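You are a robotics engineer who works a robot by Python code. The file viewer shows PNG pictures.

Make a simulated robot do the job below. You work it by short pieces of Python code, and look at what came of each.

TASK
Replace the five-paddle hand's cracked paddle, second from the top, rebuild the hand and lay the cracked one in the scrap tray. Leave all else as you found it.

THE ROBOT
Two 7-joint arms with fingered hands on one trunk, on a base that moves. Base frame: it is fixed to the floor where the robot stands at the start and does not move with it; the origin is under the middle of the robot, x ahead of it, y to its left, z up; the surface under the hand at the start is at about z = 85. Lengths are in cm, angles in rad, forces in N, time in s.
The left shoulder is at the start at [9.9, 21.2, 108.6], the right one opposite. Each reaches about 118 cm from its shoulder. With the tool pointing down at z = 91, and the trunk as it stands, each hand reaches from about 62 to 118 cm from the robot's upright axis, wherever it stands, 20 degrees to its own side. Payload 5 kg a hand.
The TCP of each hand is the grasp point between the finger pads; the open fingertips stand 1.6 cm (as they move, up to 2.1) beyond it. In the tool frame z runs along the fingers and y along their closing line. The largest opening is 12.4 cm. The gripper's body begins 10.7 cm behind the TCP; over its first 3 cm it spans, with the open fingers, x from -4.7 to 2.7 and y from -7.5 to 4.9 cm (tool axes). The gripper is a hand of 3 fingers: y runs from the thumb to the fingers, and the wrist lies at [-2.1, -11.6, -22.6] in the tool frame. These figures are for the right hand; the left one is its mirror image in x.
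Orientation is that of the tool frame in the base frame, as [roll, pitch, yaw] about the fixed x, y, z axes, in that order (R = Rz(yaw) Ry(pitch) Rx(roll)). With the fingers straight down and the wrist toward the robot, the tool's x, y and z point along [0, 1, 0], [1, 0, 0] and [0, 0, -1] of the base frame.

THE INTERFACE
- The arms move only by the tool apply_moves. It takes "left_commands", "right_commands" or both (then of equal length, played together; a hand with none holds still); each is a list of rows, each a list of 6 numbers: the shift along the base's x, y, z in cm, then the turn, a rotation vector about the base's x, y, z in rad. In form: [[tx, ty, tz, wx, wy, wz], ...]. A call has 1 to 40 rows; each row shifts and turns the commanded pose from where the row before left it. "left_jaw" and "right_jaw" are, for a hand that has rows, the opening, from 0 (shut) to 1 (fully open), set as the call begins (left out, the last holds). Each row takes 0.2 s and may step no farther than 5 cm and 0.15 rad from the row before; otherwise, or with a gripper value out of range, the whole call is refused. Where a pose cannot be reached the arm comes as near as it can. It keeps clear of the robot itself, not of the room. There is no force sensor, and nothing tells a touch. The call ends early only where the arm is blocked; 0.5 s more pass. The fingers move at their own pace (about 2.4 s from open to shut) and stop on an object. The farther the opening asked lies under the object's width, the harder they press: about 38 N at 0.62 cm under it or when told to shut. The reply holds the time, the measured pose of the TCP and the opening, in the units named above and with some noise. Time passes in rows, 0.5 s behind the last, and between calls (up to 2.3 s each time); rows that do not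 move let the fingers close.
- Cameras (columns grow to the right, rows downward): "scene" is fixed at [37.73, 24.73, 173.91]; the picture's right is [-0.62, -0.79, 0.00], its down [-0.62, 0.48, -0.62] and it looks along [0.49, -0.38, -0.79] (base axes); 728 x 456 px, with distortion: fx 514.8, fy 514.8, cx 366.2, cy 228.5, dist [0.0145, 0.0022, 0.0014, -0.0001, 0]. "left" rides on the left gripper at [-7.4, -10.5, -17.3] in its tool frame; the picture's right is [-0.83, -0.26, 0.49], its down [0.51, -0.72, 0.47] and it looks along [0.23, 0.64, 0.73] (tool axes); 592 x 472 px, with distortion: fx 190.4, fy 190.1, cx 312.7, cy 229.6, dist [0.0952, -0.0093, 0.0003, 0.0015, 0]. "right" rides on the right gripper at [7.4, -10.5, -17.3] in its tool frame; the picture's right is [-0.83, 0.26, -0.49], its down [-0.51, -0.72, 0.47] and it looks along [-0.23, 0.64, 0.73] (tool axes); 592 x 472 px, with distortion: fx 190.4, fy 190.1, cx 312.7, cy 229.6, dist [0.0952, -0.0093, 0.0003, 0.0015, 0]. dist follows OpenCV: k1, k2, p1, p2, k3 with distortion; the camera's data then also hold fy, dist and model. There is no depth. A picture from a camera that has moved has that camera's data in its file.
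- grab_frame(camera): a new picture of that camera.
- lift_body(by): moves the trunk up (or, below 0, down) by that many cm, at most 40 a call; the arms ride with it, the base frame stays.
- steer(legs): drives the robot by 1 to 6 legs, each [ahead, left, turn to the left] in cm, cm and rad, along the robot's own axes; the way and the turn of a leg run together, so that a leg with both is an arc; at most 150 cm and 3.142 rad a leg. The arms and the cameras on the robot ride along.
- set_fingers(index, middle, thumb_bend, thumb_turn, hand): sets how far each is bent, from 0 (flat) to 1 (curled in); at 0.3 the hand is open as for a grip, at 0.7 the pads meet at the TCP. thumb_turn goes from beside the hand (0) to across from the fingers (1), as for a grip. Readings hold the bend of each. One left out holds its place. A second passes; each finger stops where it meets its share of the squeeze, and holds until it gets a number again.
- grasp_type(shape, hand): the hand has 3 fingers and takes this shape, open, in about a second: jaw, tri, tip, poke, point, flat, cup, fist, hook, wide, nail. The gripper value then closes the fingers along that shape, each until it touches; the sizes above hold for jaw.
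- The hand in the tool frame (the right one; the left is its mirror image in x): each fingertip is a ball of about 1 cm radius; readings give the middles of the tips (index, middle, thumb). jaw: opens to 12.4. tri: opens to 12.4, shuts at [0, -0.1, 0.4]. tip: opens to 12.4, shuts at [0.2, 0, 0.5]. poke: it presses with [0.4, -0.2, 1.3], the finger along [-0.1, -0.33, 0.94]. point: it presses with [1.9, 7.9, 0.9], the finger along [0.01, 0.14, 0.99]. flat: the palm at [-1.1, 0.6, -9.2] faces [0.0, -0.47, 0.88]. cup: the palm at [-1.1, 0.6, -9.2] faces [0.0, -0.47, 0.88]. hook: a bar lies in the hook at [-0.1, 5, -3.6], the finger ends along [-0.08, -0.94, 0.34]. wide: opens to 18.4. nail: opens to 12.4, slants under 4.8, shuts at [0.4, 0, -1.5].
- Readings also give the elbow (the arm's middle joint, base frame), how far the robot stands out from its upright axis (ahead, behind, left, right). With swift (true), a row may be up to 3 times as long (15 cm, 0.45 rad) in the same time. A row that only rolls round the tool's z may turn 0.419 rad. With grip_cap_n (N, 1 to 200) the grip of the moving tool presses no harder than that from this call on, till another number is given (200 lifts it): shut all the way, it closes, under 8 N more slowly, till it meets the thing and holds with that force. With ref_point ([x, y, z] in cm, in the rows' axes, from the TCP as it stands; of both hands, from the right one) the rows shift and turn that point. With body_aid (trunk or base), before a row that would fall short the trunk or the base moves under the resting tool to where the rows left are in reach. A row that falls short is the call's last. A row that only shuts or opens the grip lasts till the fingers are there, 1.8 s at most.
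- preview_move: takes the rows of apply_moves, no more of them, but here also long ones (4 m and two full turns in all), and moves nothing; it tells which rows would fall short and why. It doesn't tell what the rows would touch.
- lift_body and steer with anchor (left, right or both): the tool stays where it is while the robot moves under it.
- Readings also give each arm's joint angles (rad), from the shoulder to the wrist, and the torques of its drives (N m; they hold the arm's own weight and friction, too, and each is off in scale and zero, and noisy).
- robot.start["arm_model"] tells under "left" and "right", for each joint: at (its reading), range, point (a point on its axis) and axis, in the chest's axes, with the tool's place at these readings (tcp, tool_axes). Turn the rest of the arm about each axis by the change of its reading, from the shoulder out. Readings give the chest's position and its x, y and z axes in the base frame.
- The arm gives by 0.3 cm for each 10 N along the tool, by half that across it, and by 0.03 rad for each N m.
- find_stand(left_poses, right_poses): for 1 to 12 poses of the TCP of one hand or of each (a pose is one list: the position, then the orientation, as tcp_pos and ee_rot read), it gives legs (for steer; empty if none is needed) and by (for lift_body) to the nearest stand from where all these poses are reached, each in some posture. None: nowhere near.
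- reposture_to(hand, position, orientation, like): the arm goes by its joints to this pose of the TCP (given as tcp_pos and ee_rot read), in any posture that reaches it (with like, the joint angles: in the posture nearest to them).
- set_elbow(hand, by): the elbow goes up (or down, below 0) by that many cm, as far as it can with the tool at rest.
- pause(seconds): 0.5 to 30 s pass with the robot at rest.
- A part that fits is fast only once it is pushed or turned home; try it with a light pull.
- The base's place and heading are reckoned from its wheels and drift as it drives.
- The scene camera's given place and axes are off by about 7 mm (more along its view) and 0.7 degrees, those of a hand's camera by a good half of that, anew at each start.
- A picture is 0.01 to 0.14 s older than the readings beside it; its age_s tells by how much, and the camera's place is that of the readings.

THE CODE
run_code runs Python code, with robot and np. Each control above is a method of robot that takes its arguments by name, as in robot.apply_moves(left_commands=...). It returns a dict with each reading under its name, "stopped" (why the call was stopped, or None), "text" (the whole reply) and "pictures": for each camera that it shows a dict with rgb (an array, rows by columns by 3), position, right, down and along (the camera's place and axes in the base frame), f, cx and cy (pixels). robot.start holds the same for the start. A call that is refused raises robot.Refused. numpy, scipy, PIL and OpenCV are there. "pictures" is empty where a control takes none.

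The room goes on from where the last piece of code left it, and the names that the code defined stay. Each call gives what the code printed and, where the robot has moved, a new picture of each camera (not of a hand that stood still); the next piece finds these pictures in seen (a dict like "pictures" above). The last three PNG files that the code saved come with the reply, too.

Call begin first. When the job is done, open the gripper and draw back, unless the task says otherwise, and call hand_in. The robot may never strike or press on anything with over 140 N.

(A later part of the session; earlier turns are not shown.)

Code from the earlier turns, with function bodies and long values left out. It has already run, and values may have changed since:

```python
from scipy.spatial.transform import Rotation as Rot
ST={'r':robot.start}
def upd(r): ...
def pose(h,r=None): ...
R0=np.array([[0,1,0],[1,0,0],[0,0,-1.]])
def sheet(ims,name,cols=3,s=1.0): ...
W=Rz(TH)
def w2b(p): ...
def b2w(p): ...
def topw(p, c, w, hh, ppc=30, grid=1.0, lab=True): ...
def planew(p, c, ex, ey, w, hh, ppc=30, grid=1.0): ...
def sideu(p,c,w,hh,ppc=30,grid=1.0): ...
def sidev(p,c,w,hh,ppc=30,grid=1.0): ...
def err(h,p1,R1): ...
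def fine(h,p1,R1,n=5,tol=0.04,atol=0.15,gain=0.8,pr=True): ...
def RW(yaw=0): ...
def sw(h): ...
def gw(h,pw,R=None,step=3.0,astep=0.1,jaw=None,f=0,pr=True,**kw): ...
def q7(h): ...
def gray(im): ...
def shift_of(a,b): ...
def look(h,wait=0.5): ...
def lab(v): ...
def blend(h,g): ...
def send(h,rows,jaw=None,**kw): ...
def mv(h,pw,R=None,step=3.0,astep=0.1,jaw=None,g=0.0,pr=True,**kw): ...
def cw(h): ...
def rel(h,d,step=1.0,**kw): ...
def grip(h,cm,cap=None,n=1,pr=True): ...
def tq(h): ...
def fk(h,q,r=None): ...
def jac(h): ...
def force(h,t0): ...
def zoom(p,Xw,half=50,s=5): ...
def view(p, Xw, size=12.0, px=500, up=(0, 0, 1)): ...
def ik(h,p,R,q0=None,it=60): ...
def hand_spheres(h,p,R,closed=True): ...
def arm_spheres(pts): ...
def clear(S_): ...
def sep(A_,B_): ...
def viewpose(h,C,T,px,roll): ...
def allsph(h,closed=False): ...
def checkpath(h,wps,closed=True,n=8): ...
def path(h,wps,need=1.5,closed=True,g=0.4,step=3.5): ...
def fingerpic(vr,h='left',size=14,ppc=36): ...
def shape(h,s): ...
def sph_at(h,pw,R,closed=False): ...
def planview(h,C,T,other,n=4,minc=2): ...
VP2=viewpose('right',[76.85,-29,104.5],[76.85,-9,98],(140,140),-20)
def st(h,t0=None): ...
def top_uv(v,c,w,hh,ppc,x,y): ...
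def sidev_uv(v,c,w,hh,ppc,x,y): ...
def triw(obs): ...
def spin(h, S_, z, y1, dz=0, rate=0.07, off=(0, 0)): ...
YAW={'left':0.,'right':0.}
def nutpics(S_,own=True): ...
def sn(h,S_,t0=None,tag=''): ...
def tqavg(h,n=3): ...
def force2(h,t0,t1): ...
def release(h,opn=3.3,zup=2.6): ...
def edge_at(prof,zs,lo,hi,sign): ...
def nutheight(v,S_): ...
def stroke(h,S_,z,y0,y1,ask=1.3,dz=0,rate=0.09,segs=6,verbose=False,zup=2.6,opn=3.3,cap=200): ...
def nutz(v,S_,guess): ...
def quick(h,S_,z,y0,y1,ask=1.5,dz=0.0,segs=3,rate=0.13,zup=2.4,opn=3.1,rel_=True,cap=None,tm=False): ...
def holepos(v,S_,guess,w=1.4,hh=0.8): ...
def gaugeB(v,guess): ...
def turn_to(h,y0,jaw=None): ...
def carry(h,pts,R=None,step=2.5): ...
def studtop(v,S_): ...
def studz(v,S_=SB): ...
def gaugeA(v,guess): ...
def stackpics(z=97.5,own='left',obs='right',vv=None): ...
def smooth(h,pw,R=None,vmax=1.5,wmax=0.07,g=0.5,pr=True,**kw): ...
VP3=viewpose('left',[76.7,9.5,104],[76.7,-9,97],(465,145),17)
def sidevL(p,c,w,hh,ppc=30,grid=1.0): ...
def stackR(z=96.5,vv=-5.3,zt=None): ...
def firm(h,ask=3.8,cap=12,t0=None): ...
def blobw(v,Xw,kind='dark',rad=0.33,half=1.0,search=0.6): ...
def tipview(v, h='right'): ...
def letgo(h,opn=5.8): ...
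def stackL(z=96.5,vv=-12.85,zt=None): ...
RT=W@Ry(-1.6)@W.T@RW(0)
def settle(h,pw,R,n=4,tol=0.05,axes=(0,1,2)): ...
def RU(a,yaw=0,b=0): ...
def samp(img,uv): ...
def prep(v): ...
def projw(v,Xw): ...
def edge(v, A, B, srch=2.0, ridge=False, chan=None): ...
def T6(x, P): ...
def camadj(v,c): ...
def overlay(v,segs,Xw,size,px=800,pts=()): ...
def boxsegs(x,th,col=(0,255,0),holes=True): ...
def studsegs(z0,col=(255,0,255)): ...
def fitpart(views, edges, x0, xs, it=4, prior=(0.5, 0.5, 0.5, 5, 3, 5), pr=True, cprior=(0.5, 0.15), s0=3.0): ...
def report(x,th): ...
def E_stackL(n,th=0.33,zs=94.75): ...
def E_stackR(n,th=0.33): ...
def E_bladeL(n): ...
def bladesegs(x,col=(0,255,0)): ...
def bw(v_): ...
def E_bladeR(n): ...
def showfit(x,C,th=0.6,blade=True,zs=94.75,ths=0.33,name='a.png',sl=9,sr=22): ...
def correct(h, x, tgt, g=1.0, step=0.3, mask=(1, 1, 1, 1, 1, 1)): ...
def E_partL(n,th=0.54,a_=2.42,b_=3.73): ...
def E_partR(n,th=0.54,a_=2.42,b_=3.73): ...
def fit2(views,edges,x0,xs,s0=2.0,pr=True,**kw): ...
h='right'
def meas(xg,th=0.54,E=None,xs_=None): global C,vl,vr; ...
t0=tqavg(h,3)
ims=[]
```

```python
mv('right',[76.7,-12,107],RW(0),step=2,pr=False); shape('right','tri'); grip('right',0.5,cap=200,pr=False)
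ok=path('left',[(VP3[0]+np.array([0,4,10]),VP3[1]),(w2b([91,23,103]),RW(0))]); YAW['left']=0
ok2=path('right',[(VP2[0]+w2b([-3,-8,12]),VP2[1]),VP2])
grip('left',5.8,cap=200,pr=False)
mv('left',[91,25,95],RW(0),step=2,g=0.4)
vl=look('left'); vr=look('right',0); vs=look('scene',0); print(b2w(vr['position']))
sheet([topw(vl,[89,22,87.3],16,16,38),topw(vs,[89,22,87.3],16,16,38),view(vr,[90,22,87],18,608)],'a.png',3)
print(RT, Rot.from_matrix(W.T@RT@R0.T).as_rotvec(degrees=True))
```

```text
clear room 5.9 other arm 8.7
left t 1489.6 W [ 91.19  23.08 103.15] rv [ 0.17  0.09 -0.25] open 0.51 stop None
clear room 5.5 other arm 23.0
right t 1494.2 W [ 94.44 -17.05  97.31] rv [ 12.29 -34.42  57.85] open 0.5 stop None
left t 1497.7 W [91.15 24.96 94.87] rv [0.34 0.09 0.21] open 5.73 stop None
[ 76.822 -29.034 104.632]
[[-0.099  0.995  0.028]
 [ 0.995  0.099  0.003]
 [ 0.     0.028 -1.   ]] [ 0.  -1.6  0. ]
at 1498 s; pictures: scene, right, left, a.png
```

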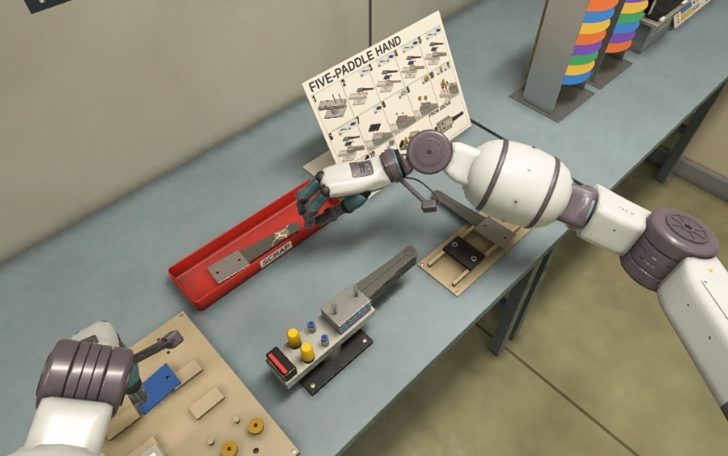

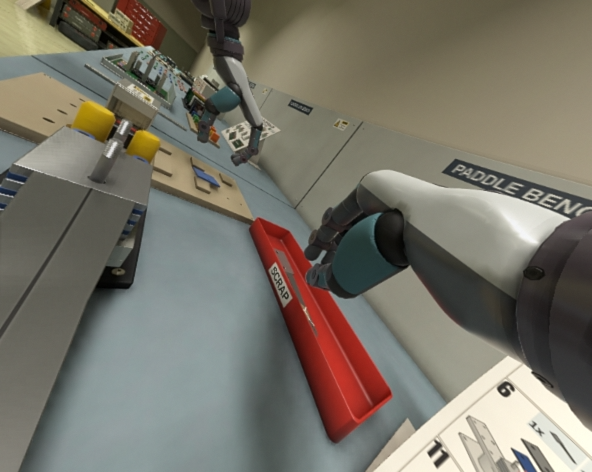

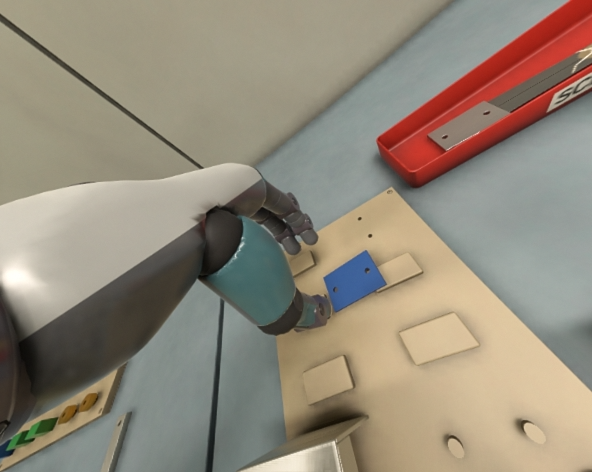

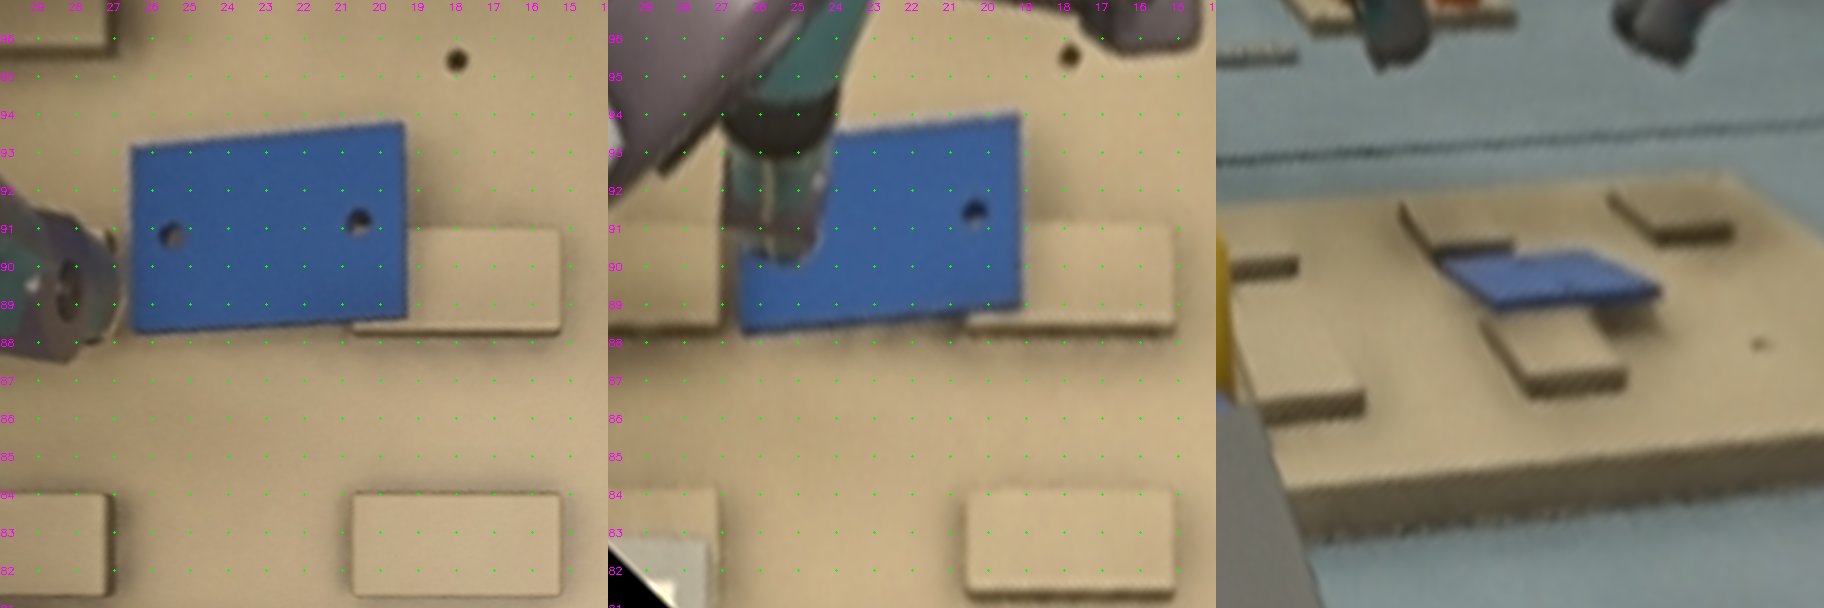

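```python
h='left'
mv(h,[91.0,23.05,89.2],RT,step=1.2,g=0.4); settle(h,[91.0,23.05,88.9],RT,n=3)
t0=tqavg(h,3); st(h,t0)
for k in range(6):
    rel(h,[0,0,-0.17],step=0.2,pr=False); upd(robot.pause(seconds=0.5)); st(h,t0)
    if force(h,t0)[2]>2.5 or b2w(pose(h)[0])[2]<88.12: break
print(cw(h))
vl=look('left',0); vr=look('right',0)
sheet([topw(vl,[90,22,87.3],16,16,38),view(vr,[90,22,87],14,608)],'a.png',2)
```

```text
left t 1500.3 W [90.87 23.14 89.28] rv [ 0.12 -1.7   0.27] open 5.73 stop None
  t 1504.9 tcp [91.1  23.19 88.91] open 5.73 tips [[94.88, 21.78, 88.58], [95.08, 24.43, 88.54], [87.09, 23.29, 88.58]] [-0.8  0.2 -0.5]
  t 1506.1 tcp [91.11 23.21 88.59] open 5.73 tips [[94.89, 21.8, 88.26], [95.09, 24.45, 88.22], [87.09, 23.31, 88.26]] [-0.5 -1.2 -0.3]
  t 1507.0 tcp [91.03 23.2  88.57] open 5.73 tips [[94.82, 21.8, 88.24], [95.01, 24.45, 88.2], [87.02, 23.29, 88.24]] [ 1.7 -0.6 -0.8]
  t 1508.0 tcp [91.04 23.23 88.4 ] open 5.73 tips [[94.82, 21.83, 88.07], [95.02, 24.48, 88.03], [87.03, 23.32, 88.07]] [-1.9 -0.   0.6]
  t 1509.1 tcp [91.   23.25 88.34] open 5.81 tips [[94.78, 21.85, 87.99], [94.98, 24.5, 87.95], [87.02, 23.24, 88.05]] [-1.2  1.1  3.6]
[91.048 23.162 88.174]
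at 1509 s; pictures: scene, left, a.png
```

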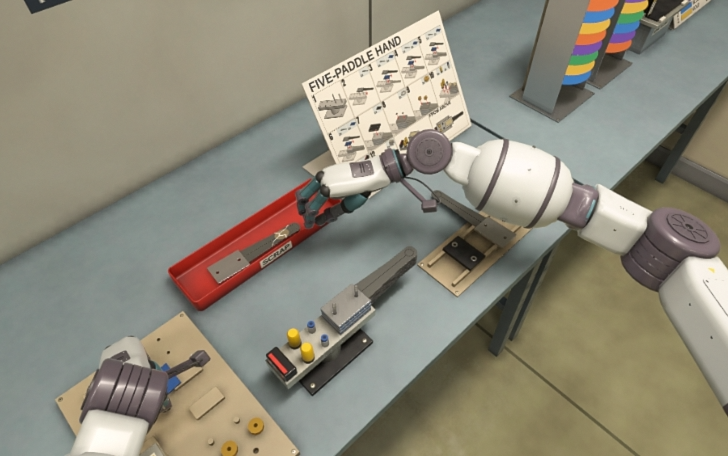

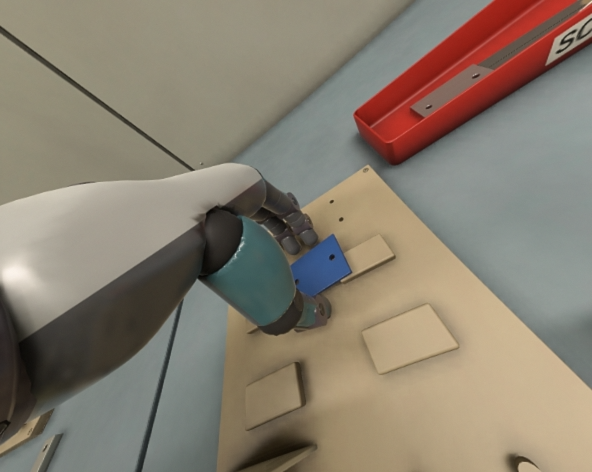

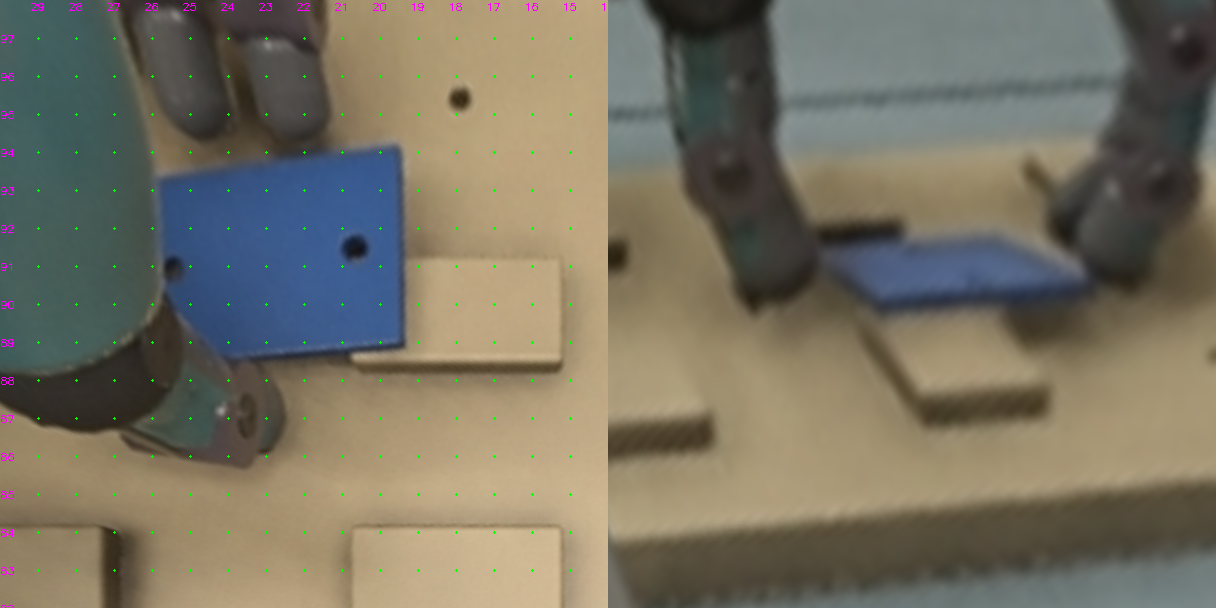

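```python
rel(h,[0,0,-0.12],step=0.2,pr=False); upd(robot.pause(seconds=0.5)); st(h,t0); print(force2(h,t0,tqavg(h,3)) if True else '', cw(h))
vr=look('right',0); a=view(vr,[90.5,23,87.2],11,700)
rel(h,[0,0,0.25],step=0.3,pr=False); upd(robot.pause(seconds=0.5)); st(h,t0); print(cw(h))
vr=look('right',0)
sheet([a,view(vr,[90.5,23,87.2],11,700)],'a.png',2)
```

```text
t 1510.3 tcp [90.88 23.1  88.24] open 5.77 tips [[94.66, 21.69, 87.89], [94.86, 24.34, 87.85], [86.88, 23.14, 87.67]] [-0.1  0.9  4.8]
[0.5 0.7 4.2] [91.048 23.162 88.054]
  t 1513.1 tcp [90.98 23.04 88.23] open 5.82 tips [[94.76, 21.64, 87.89], [94.96, 24.29, 87.85], [86.98, 23.06, 87.71]] [-2.3 -0.3  3.4]
[91.048 23.162 88.304]
at 1513 s; pictures: scene, a.png
```

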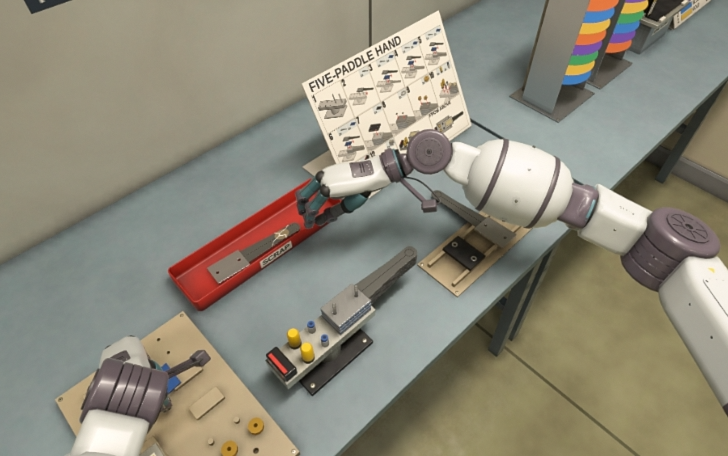

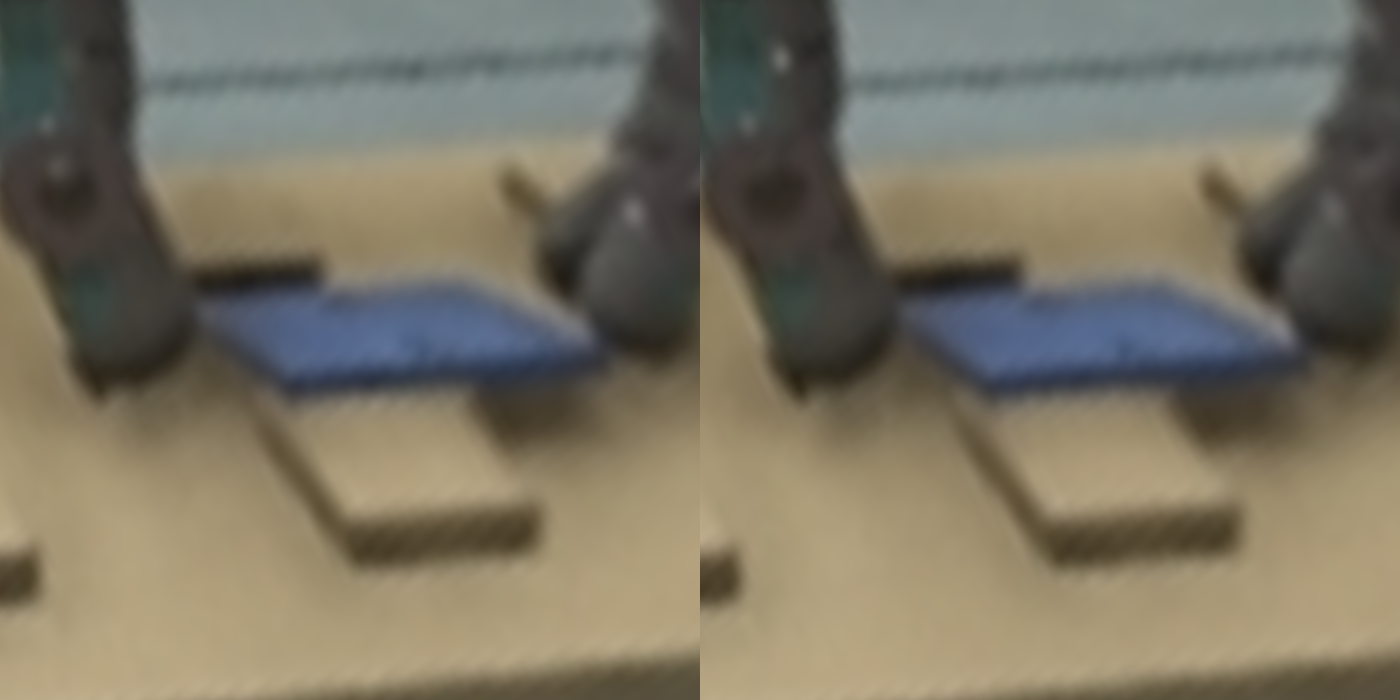

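```python
rel(h,[0,0,0.45],step=0.3,pr=False); upd(robot.pause(seconds=0.5)); st(h,t0); print(cw(h), ST['r']['left_fingertips'],ST['r']['left_bend'])
t1=tqavg(h,3); print(force2(h,t0,t1))
for i in range(3):
    grip(h,5.4+0.4*(i%2),pr=False); st(h,t0); print(ST['r']['left_fingertips'])
vr=look('right',0)
sheet([view(vr,[90.5,23,87.2],11,700)],'a.png',2)
```

```text
t 1514.4 tcp [91.16 23.1  88.76] open 5.88 tips [[94.94, 21.71, 88.43], [95.13, 24.36, 88.39], [87.18, 23.14, 88.3]] [-1.4 -0.4  0.7]
[91.048 23.162 88.754] [[-1.38, 3.78, 0.44], [1.27, 3.96, 0.48], [0.03, -3.99, 0.35]] [0.51, 0.51, 0.5, 1.0]
[-2.2  0.3  0.3]
  t 1516.7 tcp [91.16 23.1  88.76] open 5.31 tips [[94.72, 21.86, 88.34], [94.88, 24.27, 88.39], [87.49, 23.13, 88.43]] [-1.5  0.5  0.5]
[[-1.22, 3.56, 0.52], [1.19, 3.71, 0.48], [0.01, -3.67, 0.23]]
  t 1517.3 tcp [91.16 23.1  88.75] open 5.67 tips [[95.14, 21.82, 88.42], [95.17, 24.36, 88.32], [87.17, 23.2, 88.27]] [-0.4  0.1  0.1]
[[-1.27, 3.98, 0.45], [1.27, 4.0, 0.54], [0.09, -4.0, 0.37]]
  t 1518.0 tcp [91.16 23.1  88.75] open 5.24 tips [[94.89, 21.86, 88.31], [94.77, 24.23, 88.39], [87.66, 23.04, 88.28]] [-1.6 -0.7  0.9]
[[-1.22, 3.73, 0.55], [1.15, 3.6, 0.46], [-0.08, -3.51, 0.37]]
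at 1518 s; pictures: scene, left, a.png
```

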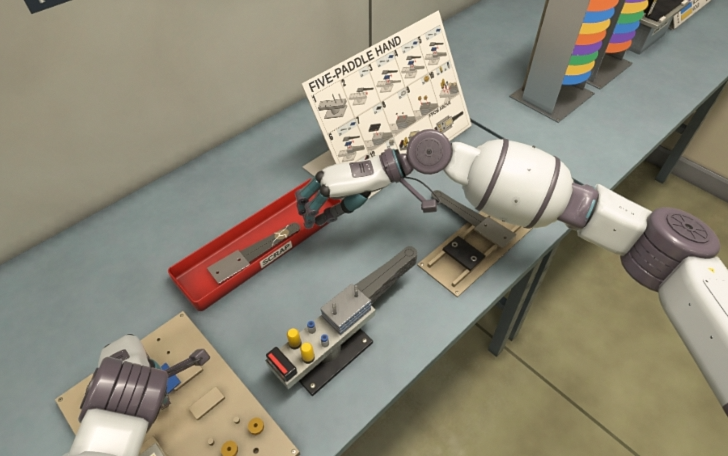

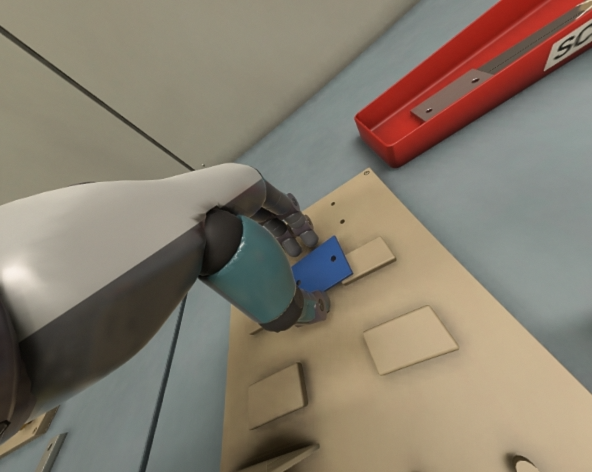

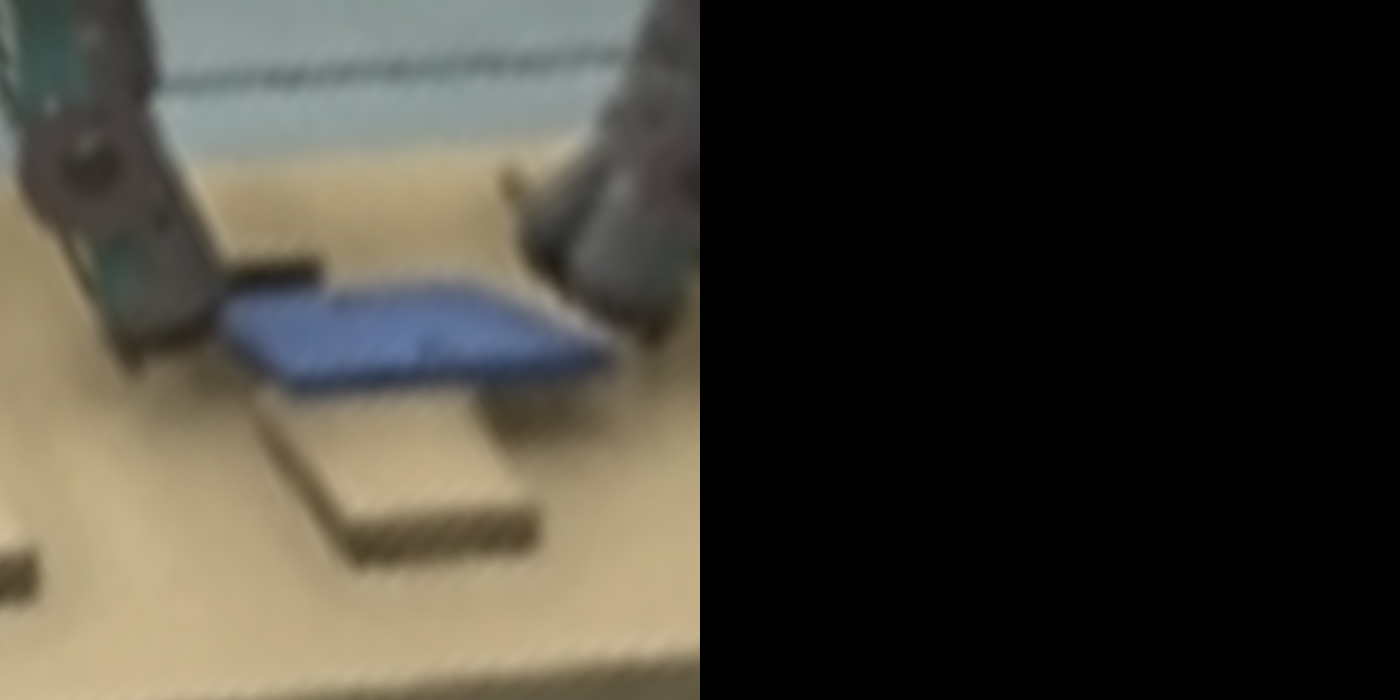

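```python
h='left'
mv(h,[91.0,23.1,92],RT,step=1.2,pr=False); shape(h,'nail'); grip(h,4.85,cap=200,pr=False); upd(robot.pause(seconds=0.5))
RN=RU(-6.7,0,-1.6)
mv(h,[91.05,23.25,88.0],RN,step=1.0,astep=0.04,g=0.4); settle(h,[91.05,23.25,87.6],RN,n=2); st(h); print(ST['r']['left_fingertips'])
vl=look('left',0); vr=look('right',0)
sheet([topw(vl,[90.5,22.5,87.3],12,12,50),view(vr,[91,23,87.2],11,600),view(vl,[91,23,87.3],12,600)],'a.png',3)
```

```text
left t 1526.1 W [90.93 23.23 87.93] rv [-6.71 -1.68 -0.09] open 4.85 stop None
  t 1528.0 tcp [91.01 23.35 87.77] open 4.85 tips [[94.39, 23.29, 89.31], [90.44, 25.26, 93.14], [87.36, 23.25, 89.27]] 
[[-0.23, 3.43, -1.41], [1.27, -0.39, -5.57], [-0.28, -3.6, -1.6]]
at 1528 s; pictures: scene, left, a.png
```

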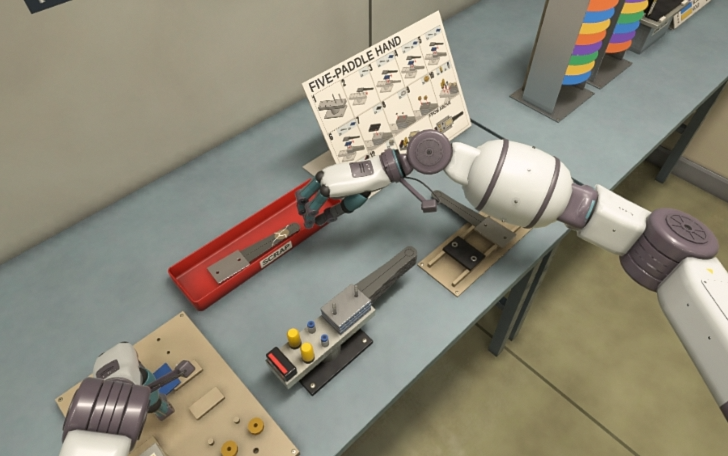

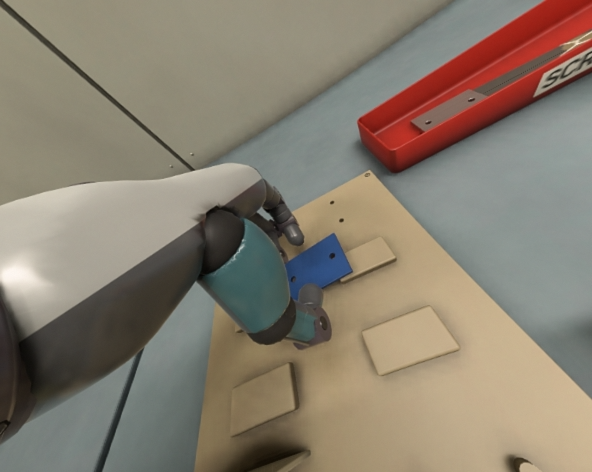

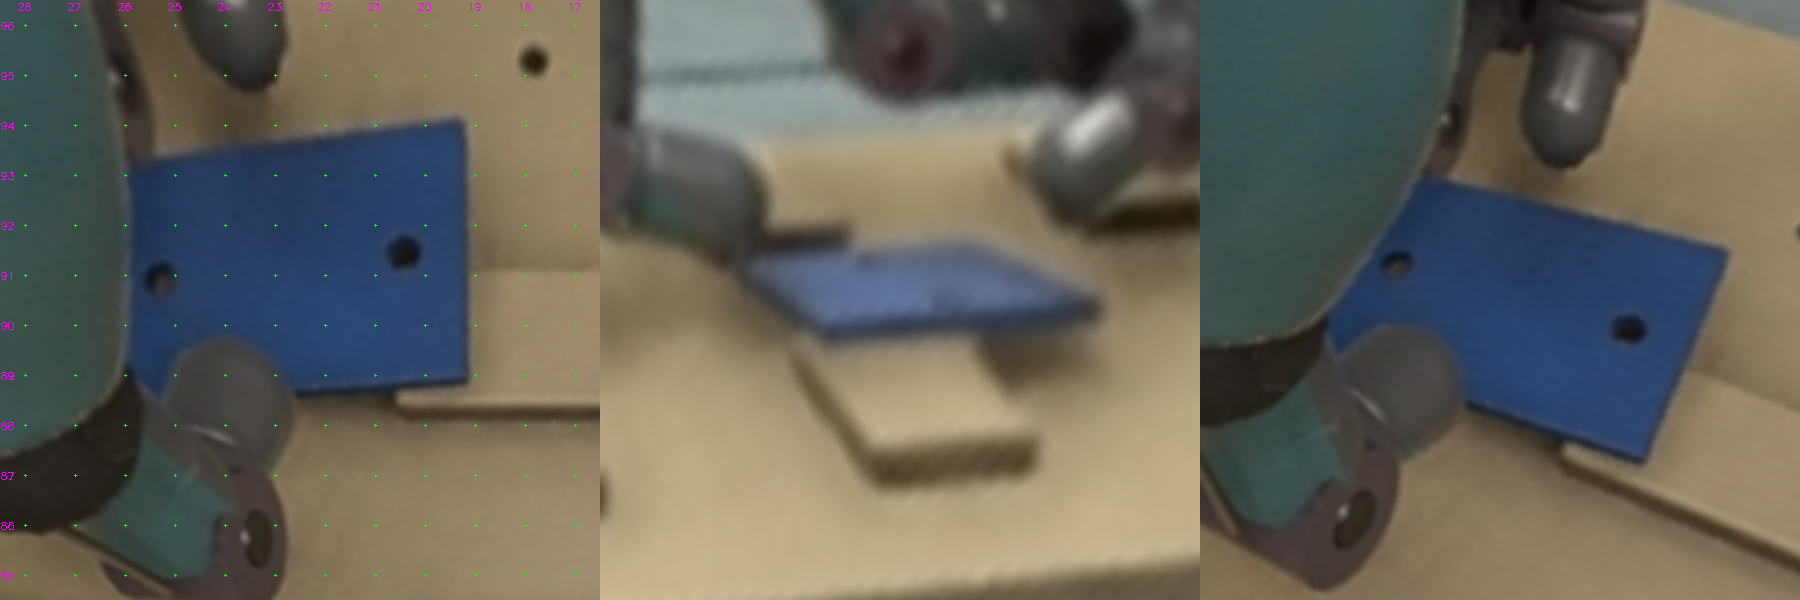

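```python
RN=RU(-6.7,2.0,-1.6)
c=cw(h); mv(h,[c[0]+0.24,c[1]-0.35,c[2]-0.6],RN,step=0.5,pr=False); upd(robot.pause(seconds=0.5))
t0=tqavg(h,3); st(h,t0)
for k in range(7):
    rel(h,[0,0,-0.2],step=0.2,pr=False); upd(robot.pause(seconds=0.5)); st(h,t0)
    if force(h,t0)[2]>2.5 or b2w(pose(h)[0])[2]<86.1: break
print(cw(h))
vl=look('left',0); vr=look('right',0)
sheet([topw(vl,[90.5,22.5,87.3],12,12,50),view(vr,[91,23,87.2],11,600),view(vl,[91,23,87.3],12,600)],'a.png',3)
```

```text
t 1530.8 tcp [91.31 22.82 87.08] open 4.85 tips [[94.7, 22.87, 88.6], [90.72, 24.73, 92.45], [87.67, 22.63, 88.61]] [0.8 0.9 0.2]
  t 1532.1 tcp [91.37 22.86 86.87] open 4.85 tips [[94.76, 22.9, 88.39], [90.78, 24.77, 92.24], [87.73, 22.66, 88.4]] [-0.6  0.2  0. ]
  t 1533.1 tcp [91.31 22.77 86.67] open 4.85 tips [[94.7, 22.82, 88.19], [90.72, 24.68, 92.04], [87.68, 22.57, 88.2]] [-4.3  1.7  1.4]
  t 1534.3 tcp [91.15 22.77 86.46] open 4.85 tips [[94.54, 22.81, 87.98], [90.56, 24.68, 91.83], [87.51, 22.57, 87.99]] [-1.2 -0.1  0.9]
  t 1535.3 tcp [91.1  22.85 86.2 ] open 4.85 tips [[94.49, 22.9, 87.72], [90.51, 24.77, 91.57], [87.46, 22.66, 87.73]] [-0.6 -0.3  0.3]
  t 1536.6 tcp [91.16 22.89 86.19] open 4.86 tips [[94.56, 22.94, 87.69], [90.59, 24.8, 91.56], [87.53, 22.69, 87.73]] [0.  0.9 4. ]
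[91.191 22.945 85.973]
at 1537 s; pictures: scene, left, a.png
```

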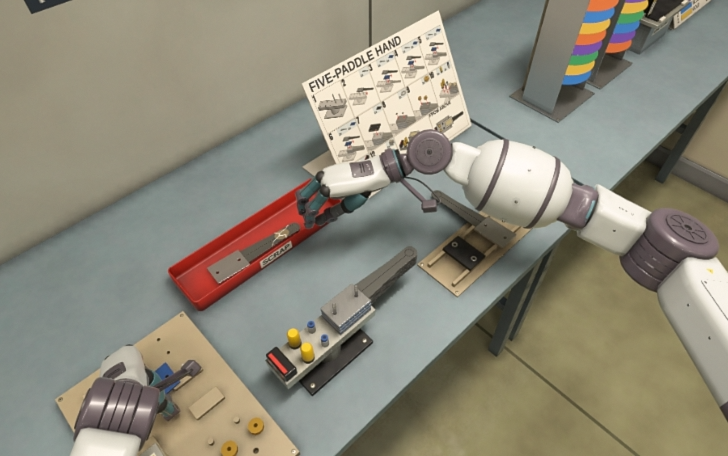

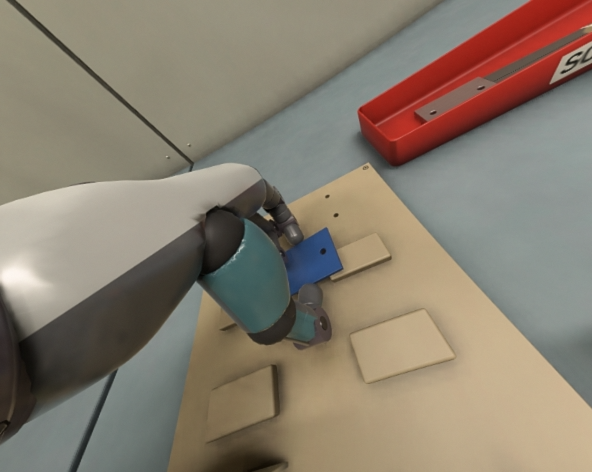

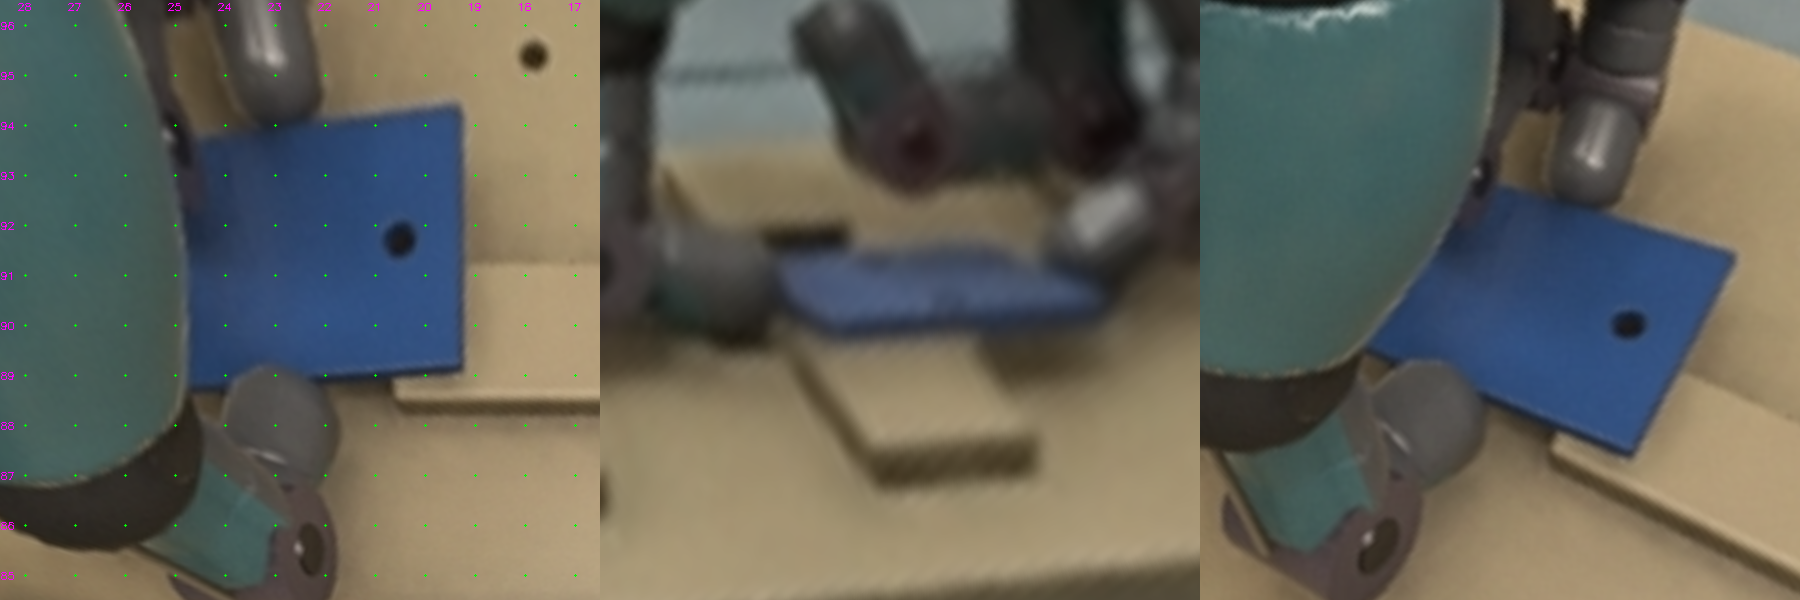

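```python
c=cw(h); mv(h,[c[0],c[1]+0.15,86.33],RN,step=0.3,pr=False); settle(h,[91.2,23.05,86.35],RN,n=2,axes=(2,)); st(h,t0)
grip(h,3.0,cap=5,pr=False); upd(robot.pause(seconds=1.0)); st(h,t0)
vl=look('left',0); vr=look('right',0); ims=[view(vr,[91,23,87.5],11,600),view(vl,[91,23,87.3],12,600)]
rel(h,[0,0,1.0],step=0.35,pr=False); upd(robot.pause(seconds=1.0)); st(h,t0)
vl=look('left',0); vr=look('right',0); ims+=[view(vr,[91,23,87.5],11,600),view(vl,[91,23,88.3],12,600)]
sheet(ims,'a.png',2)
```

```text
t 1537.9 tcp [91.33 23.02 86.39] open 4.87 tips [[94.72, 23.08, 87.9], [90.74, 24.94, 91.75], [87.69, 22.82, 87.92]] [0.8 0.1 0.3]
  t 1540.0 tcp [91.3  23.01 86.37] open 4.28 tips [[94.46, 22.94, 87.99], [90.7, 25.2, 92.95], [88.1, 22.77, 87.93]] [-2.8  0.1  3.2]
  t 1542.0 tcp [91.14 23.01 87.31] open 4.28 tips [[94.21, 23.01, 88.93], [90.55, 25.19, 93.89], [87.94, 22.78, 88.88]] [-2.8 -0.   1.1]
at 1542 s; pictures: scene, left, a.png
```

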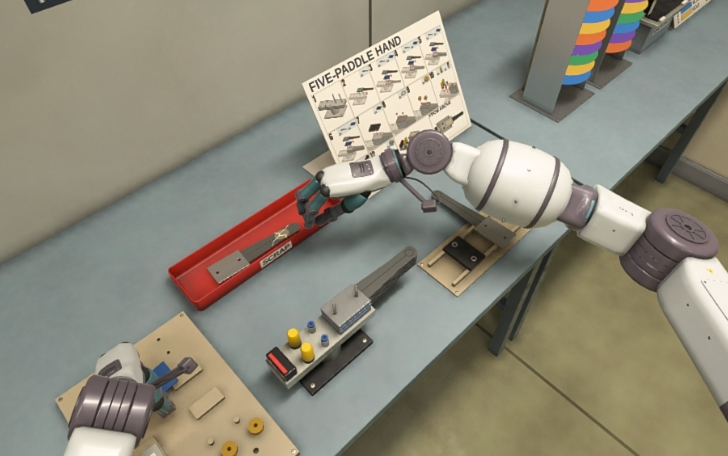

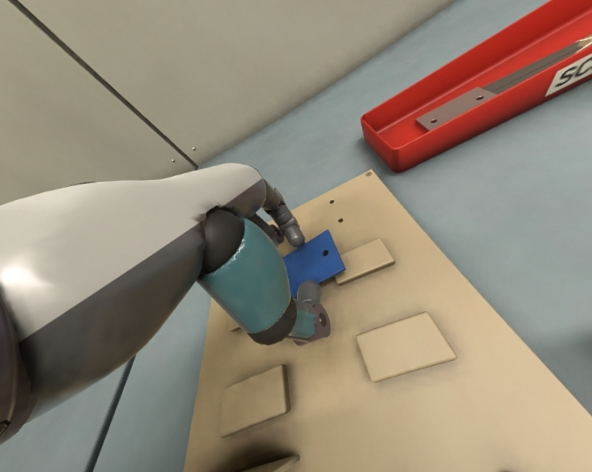

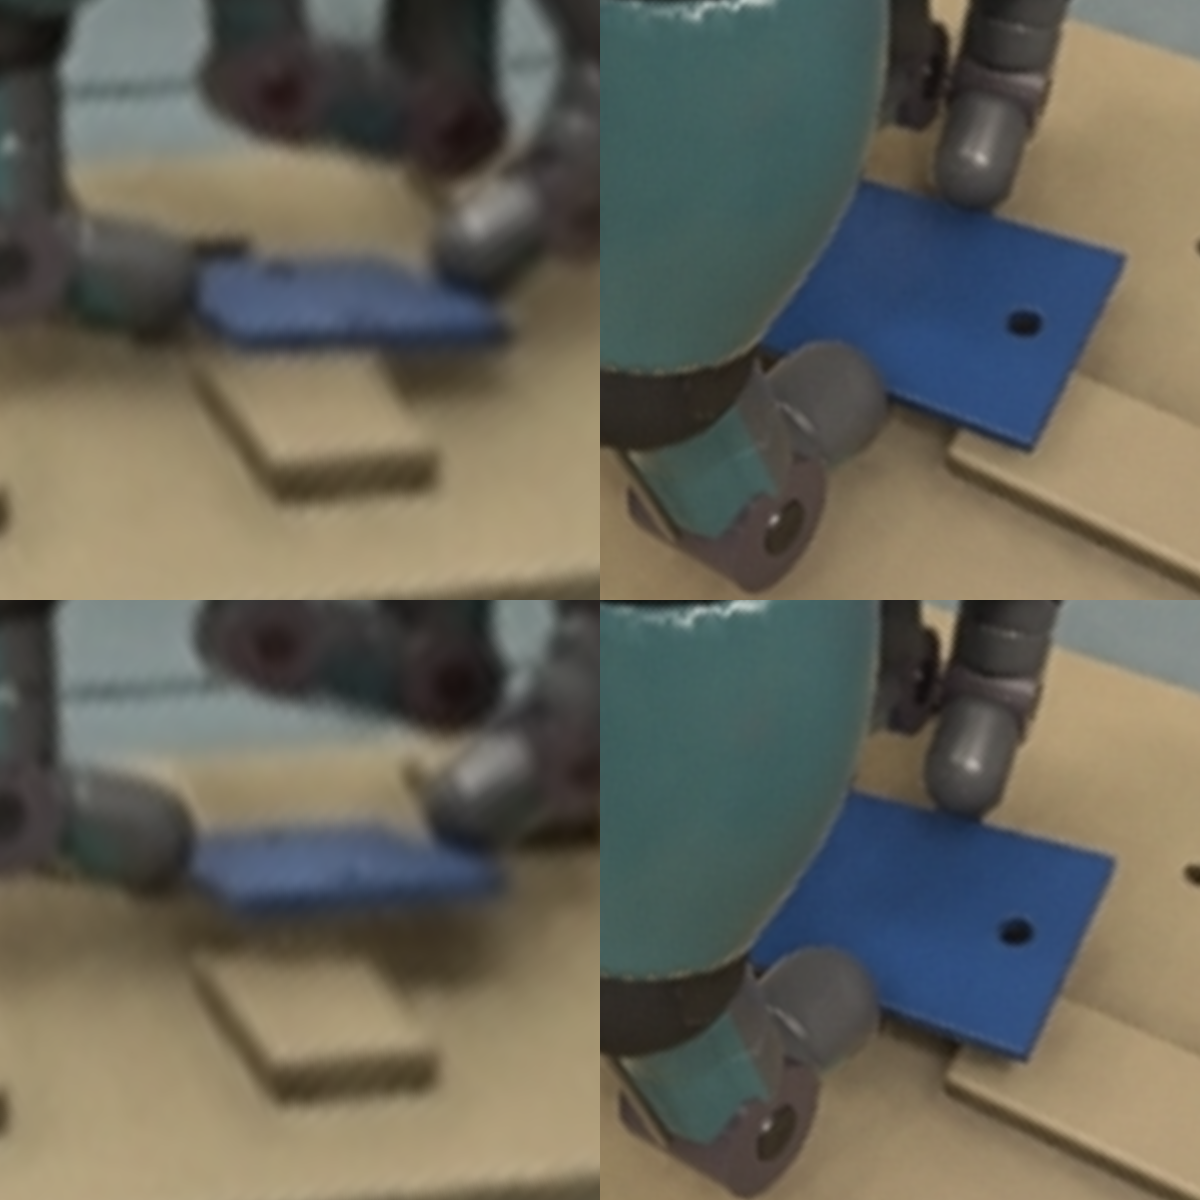

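```python
def inhand(v,h='left',Xt=(0,0,-0.7),size=10,px=600):
    p,R=pose(h); return view(v,b2w(p+R@np.array(Xt)),size,px,up=tuple(b2w(-R[:,2])))
ims=[inhand(vl)]
smooth(h,[91.2,23.0,87.9],RT,vmax=0.8,wmax=0.03); st(h)
vl=look('left'); ims.append(inhand(vl))
for p_ in ([89.5,20,88.0],[91.5,25,88.0],[90,22,88.0]): smooth(h,p_,RT,vmax=1.5,pr=False)
upd(robot.pause(seconds=3)); st(h)
vl=look('left'); vr=look('right',0); ims.append(inhand(vl))
sheet(ims+[view(vr,[90,22,88.5],11,600)],'a.png',2)
```

```text
left t 1544.1 W [91.1  22.84 87.78] rv [-0.   -1.52 -0.02] open 4.27 stop None
  t 1544.1 tcp [91.1  22.84 87.78] open 4.27 tips [[94.17, 22.55, 89.38], [90.57, 24.24, 94.58], [87.9, 22.51, 89.32]] 
  t 1553.2 tcp [89.95 21.94 88.16] open 4.18 tips [[93.02, 21.54, 89.76], [89.45, 23.23, 95.03], [86.71, 21.7, 89.7]]
at 1554 s; pictures: scene, left, a.png
```

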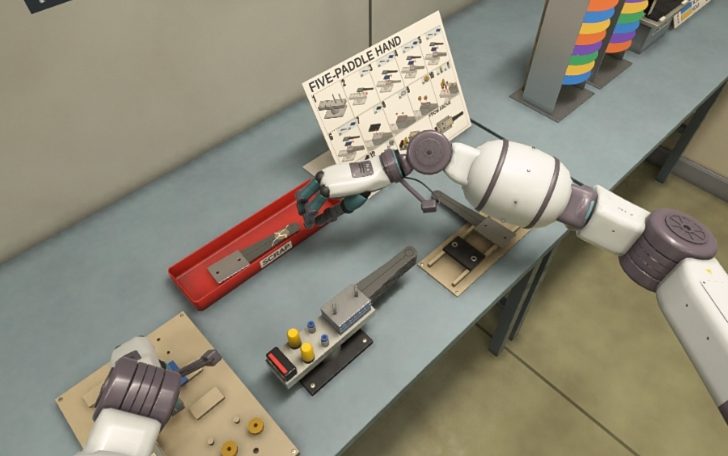

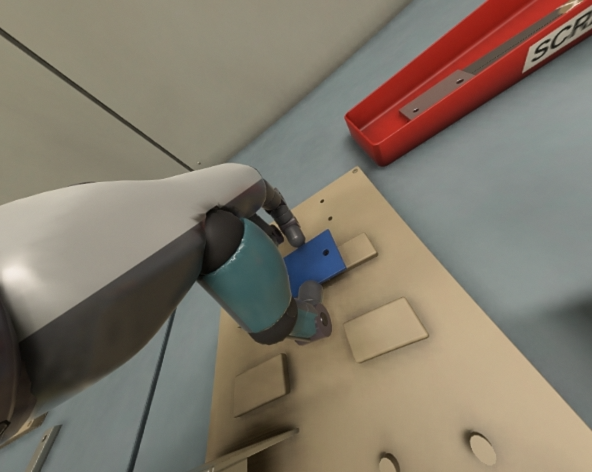

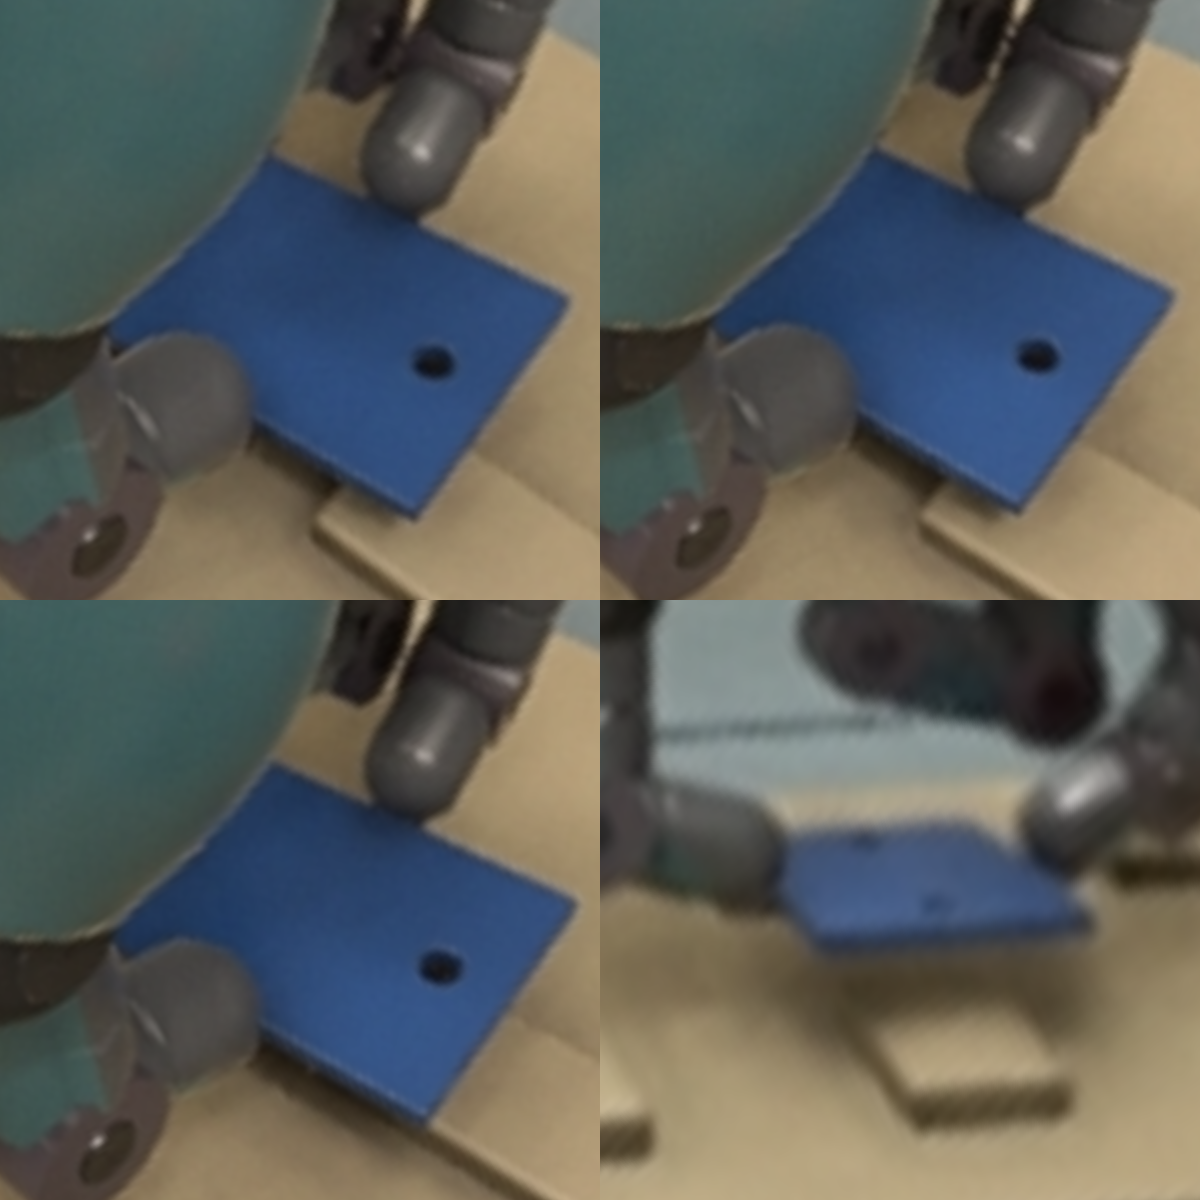

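```python
smooth(h,[89,20,100.5],RT,vmax=2.0,pr=False)
smooth(h,[76.8,-8.9,101],RT,vmax=2.2); st(h)
smooth(h,[76.8,-8.9,98.9],RT,vmax=0.8); st(h)
vl=look('left'); vr=look('right',0)
xs=np.array([0,0,95.3,0,0,0.]); x0=np.array([0,0,99.8,0,0,0.])
sg=boxsegs(x0,0.37)+boxsegs(xs,0.54,(255,255,0))+studsegs(95.3)
sheet([overlay(vr,sg,[76.7,-12,97.8],10,900),overlay(vl,sg,[76.7,-9.5,98],14,900)],'a.png',2)
sheet([view(vr,[76.7,-12,97.8],10,900),view(vl,[76.7,-9.5,98],14,900)],'b.png',2)
```

```text
left t 1561.7 W [ 76.76  -8.85 101.05] rv [-0.   -1.52 -0.02] open 4.18 stop None
  t 1561.7 tcp [ 76.76  -8.85 101.05] open 4.18 tips [[79.83, -9.25, 102.65], [76.26, -7.56, 107.92], [73.5, -9.22, 102.56]] 
left t 1563.3 W [76.89 -8.97 98.93] rv [-0.17 -1.41 -0.01] open 4.18 stop None
  t 1563.3 tcp [76.89 -8.97 98.93] open 4.18 tips [[79.96, -9.37, 100.53], [76.4, -7.66, 105.8], [73.63, -9.34, 100.45]]
at 1564 s; pictures: scene, left, a.png, b.png
```

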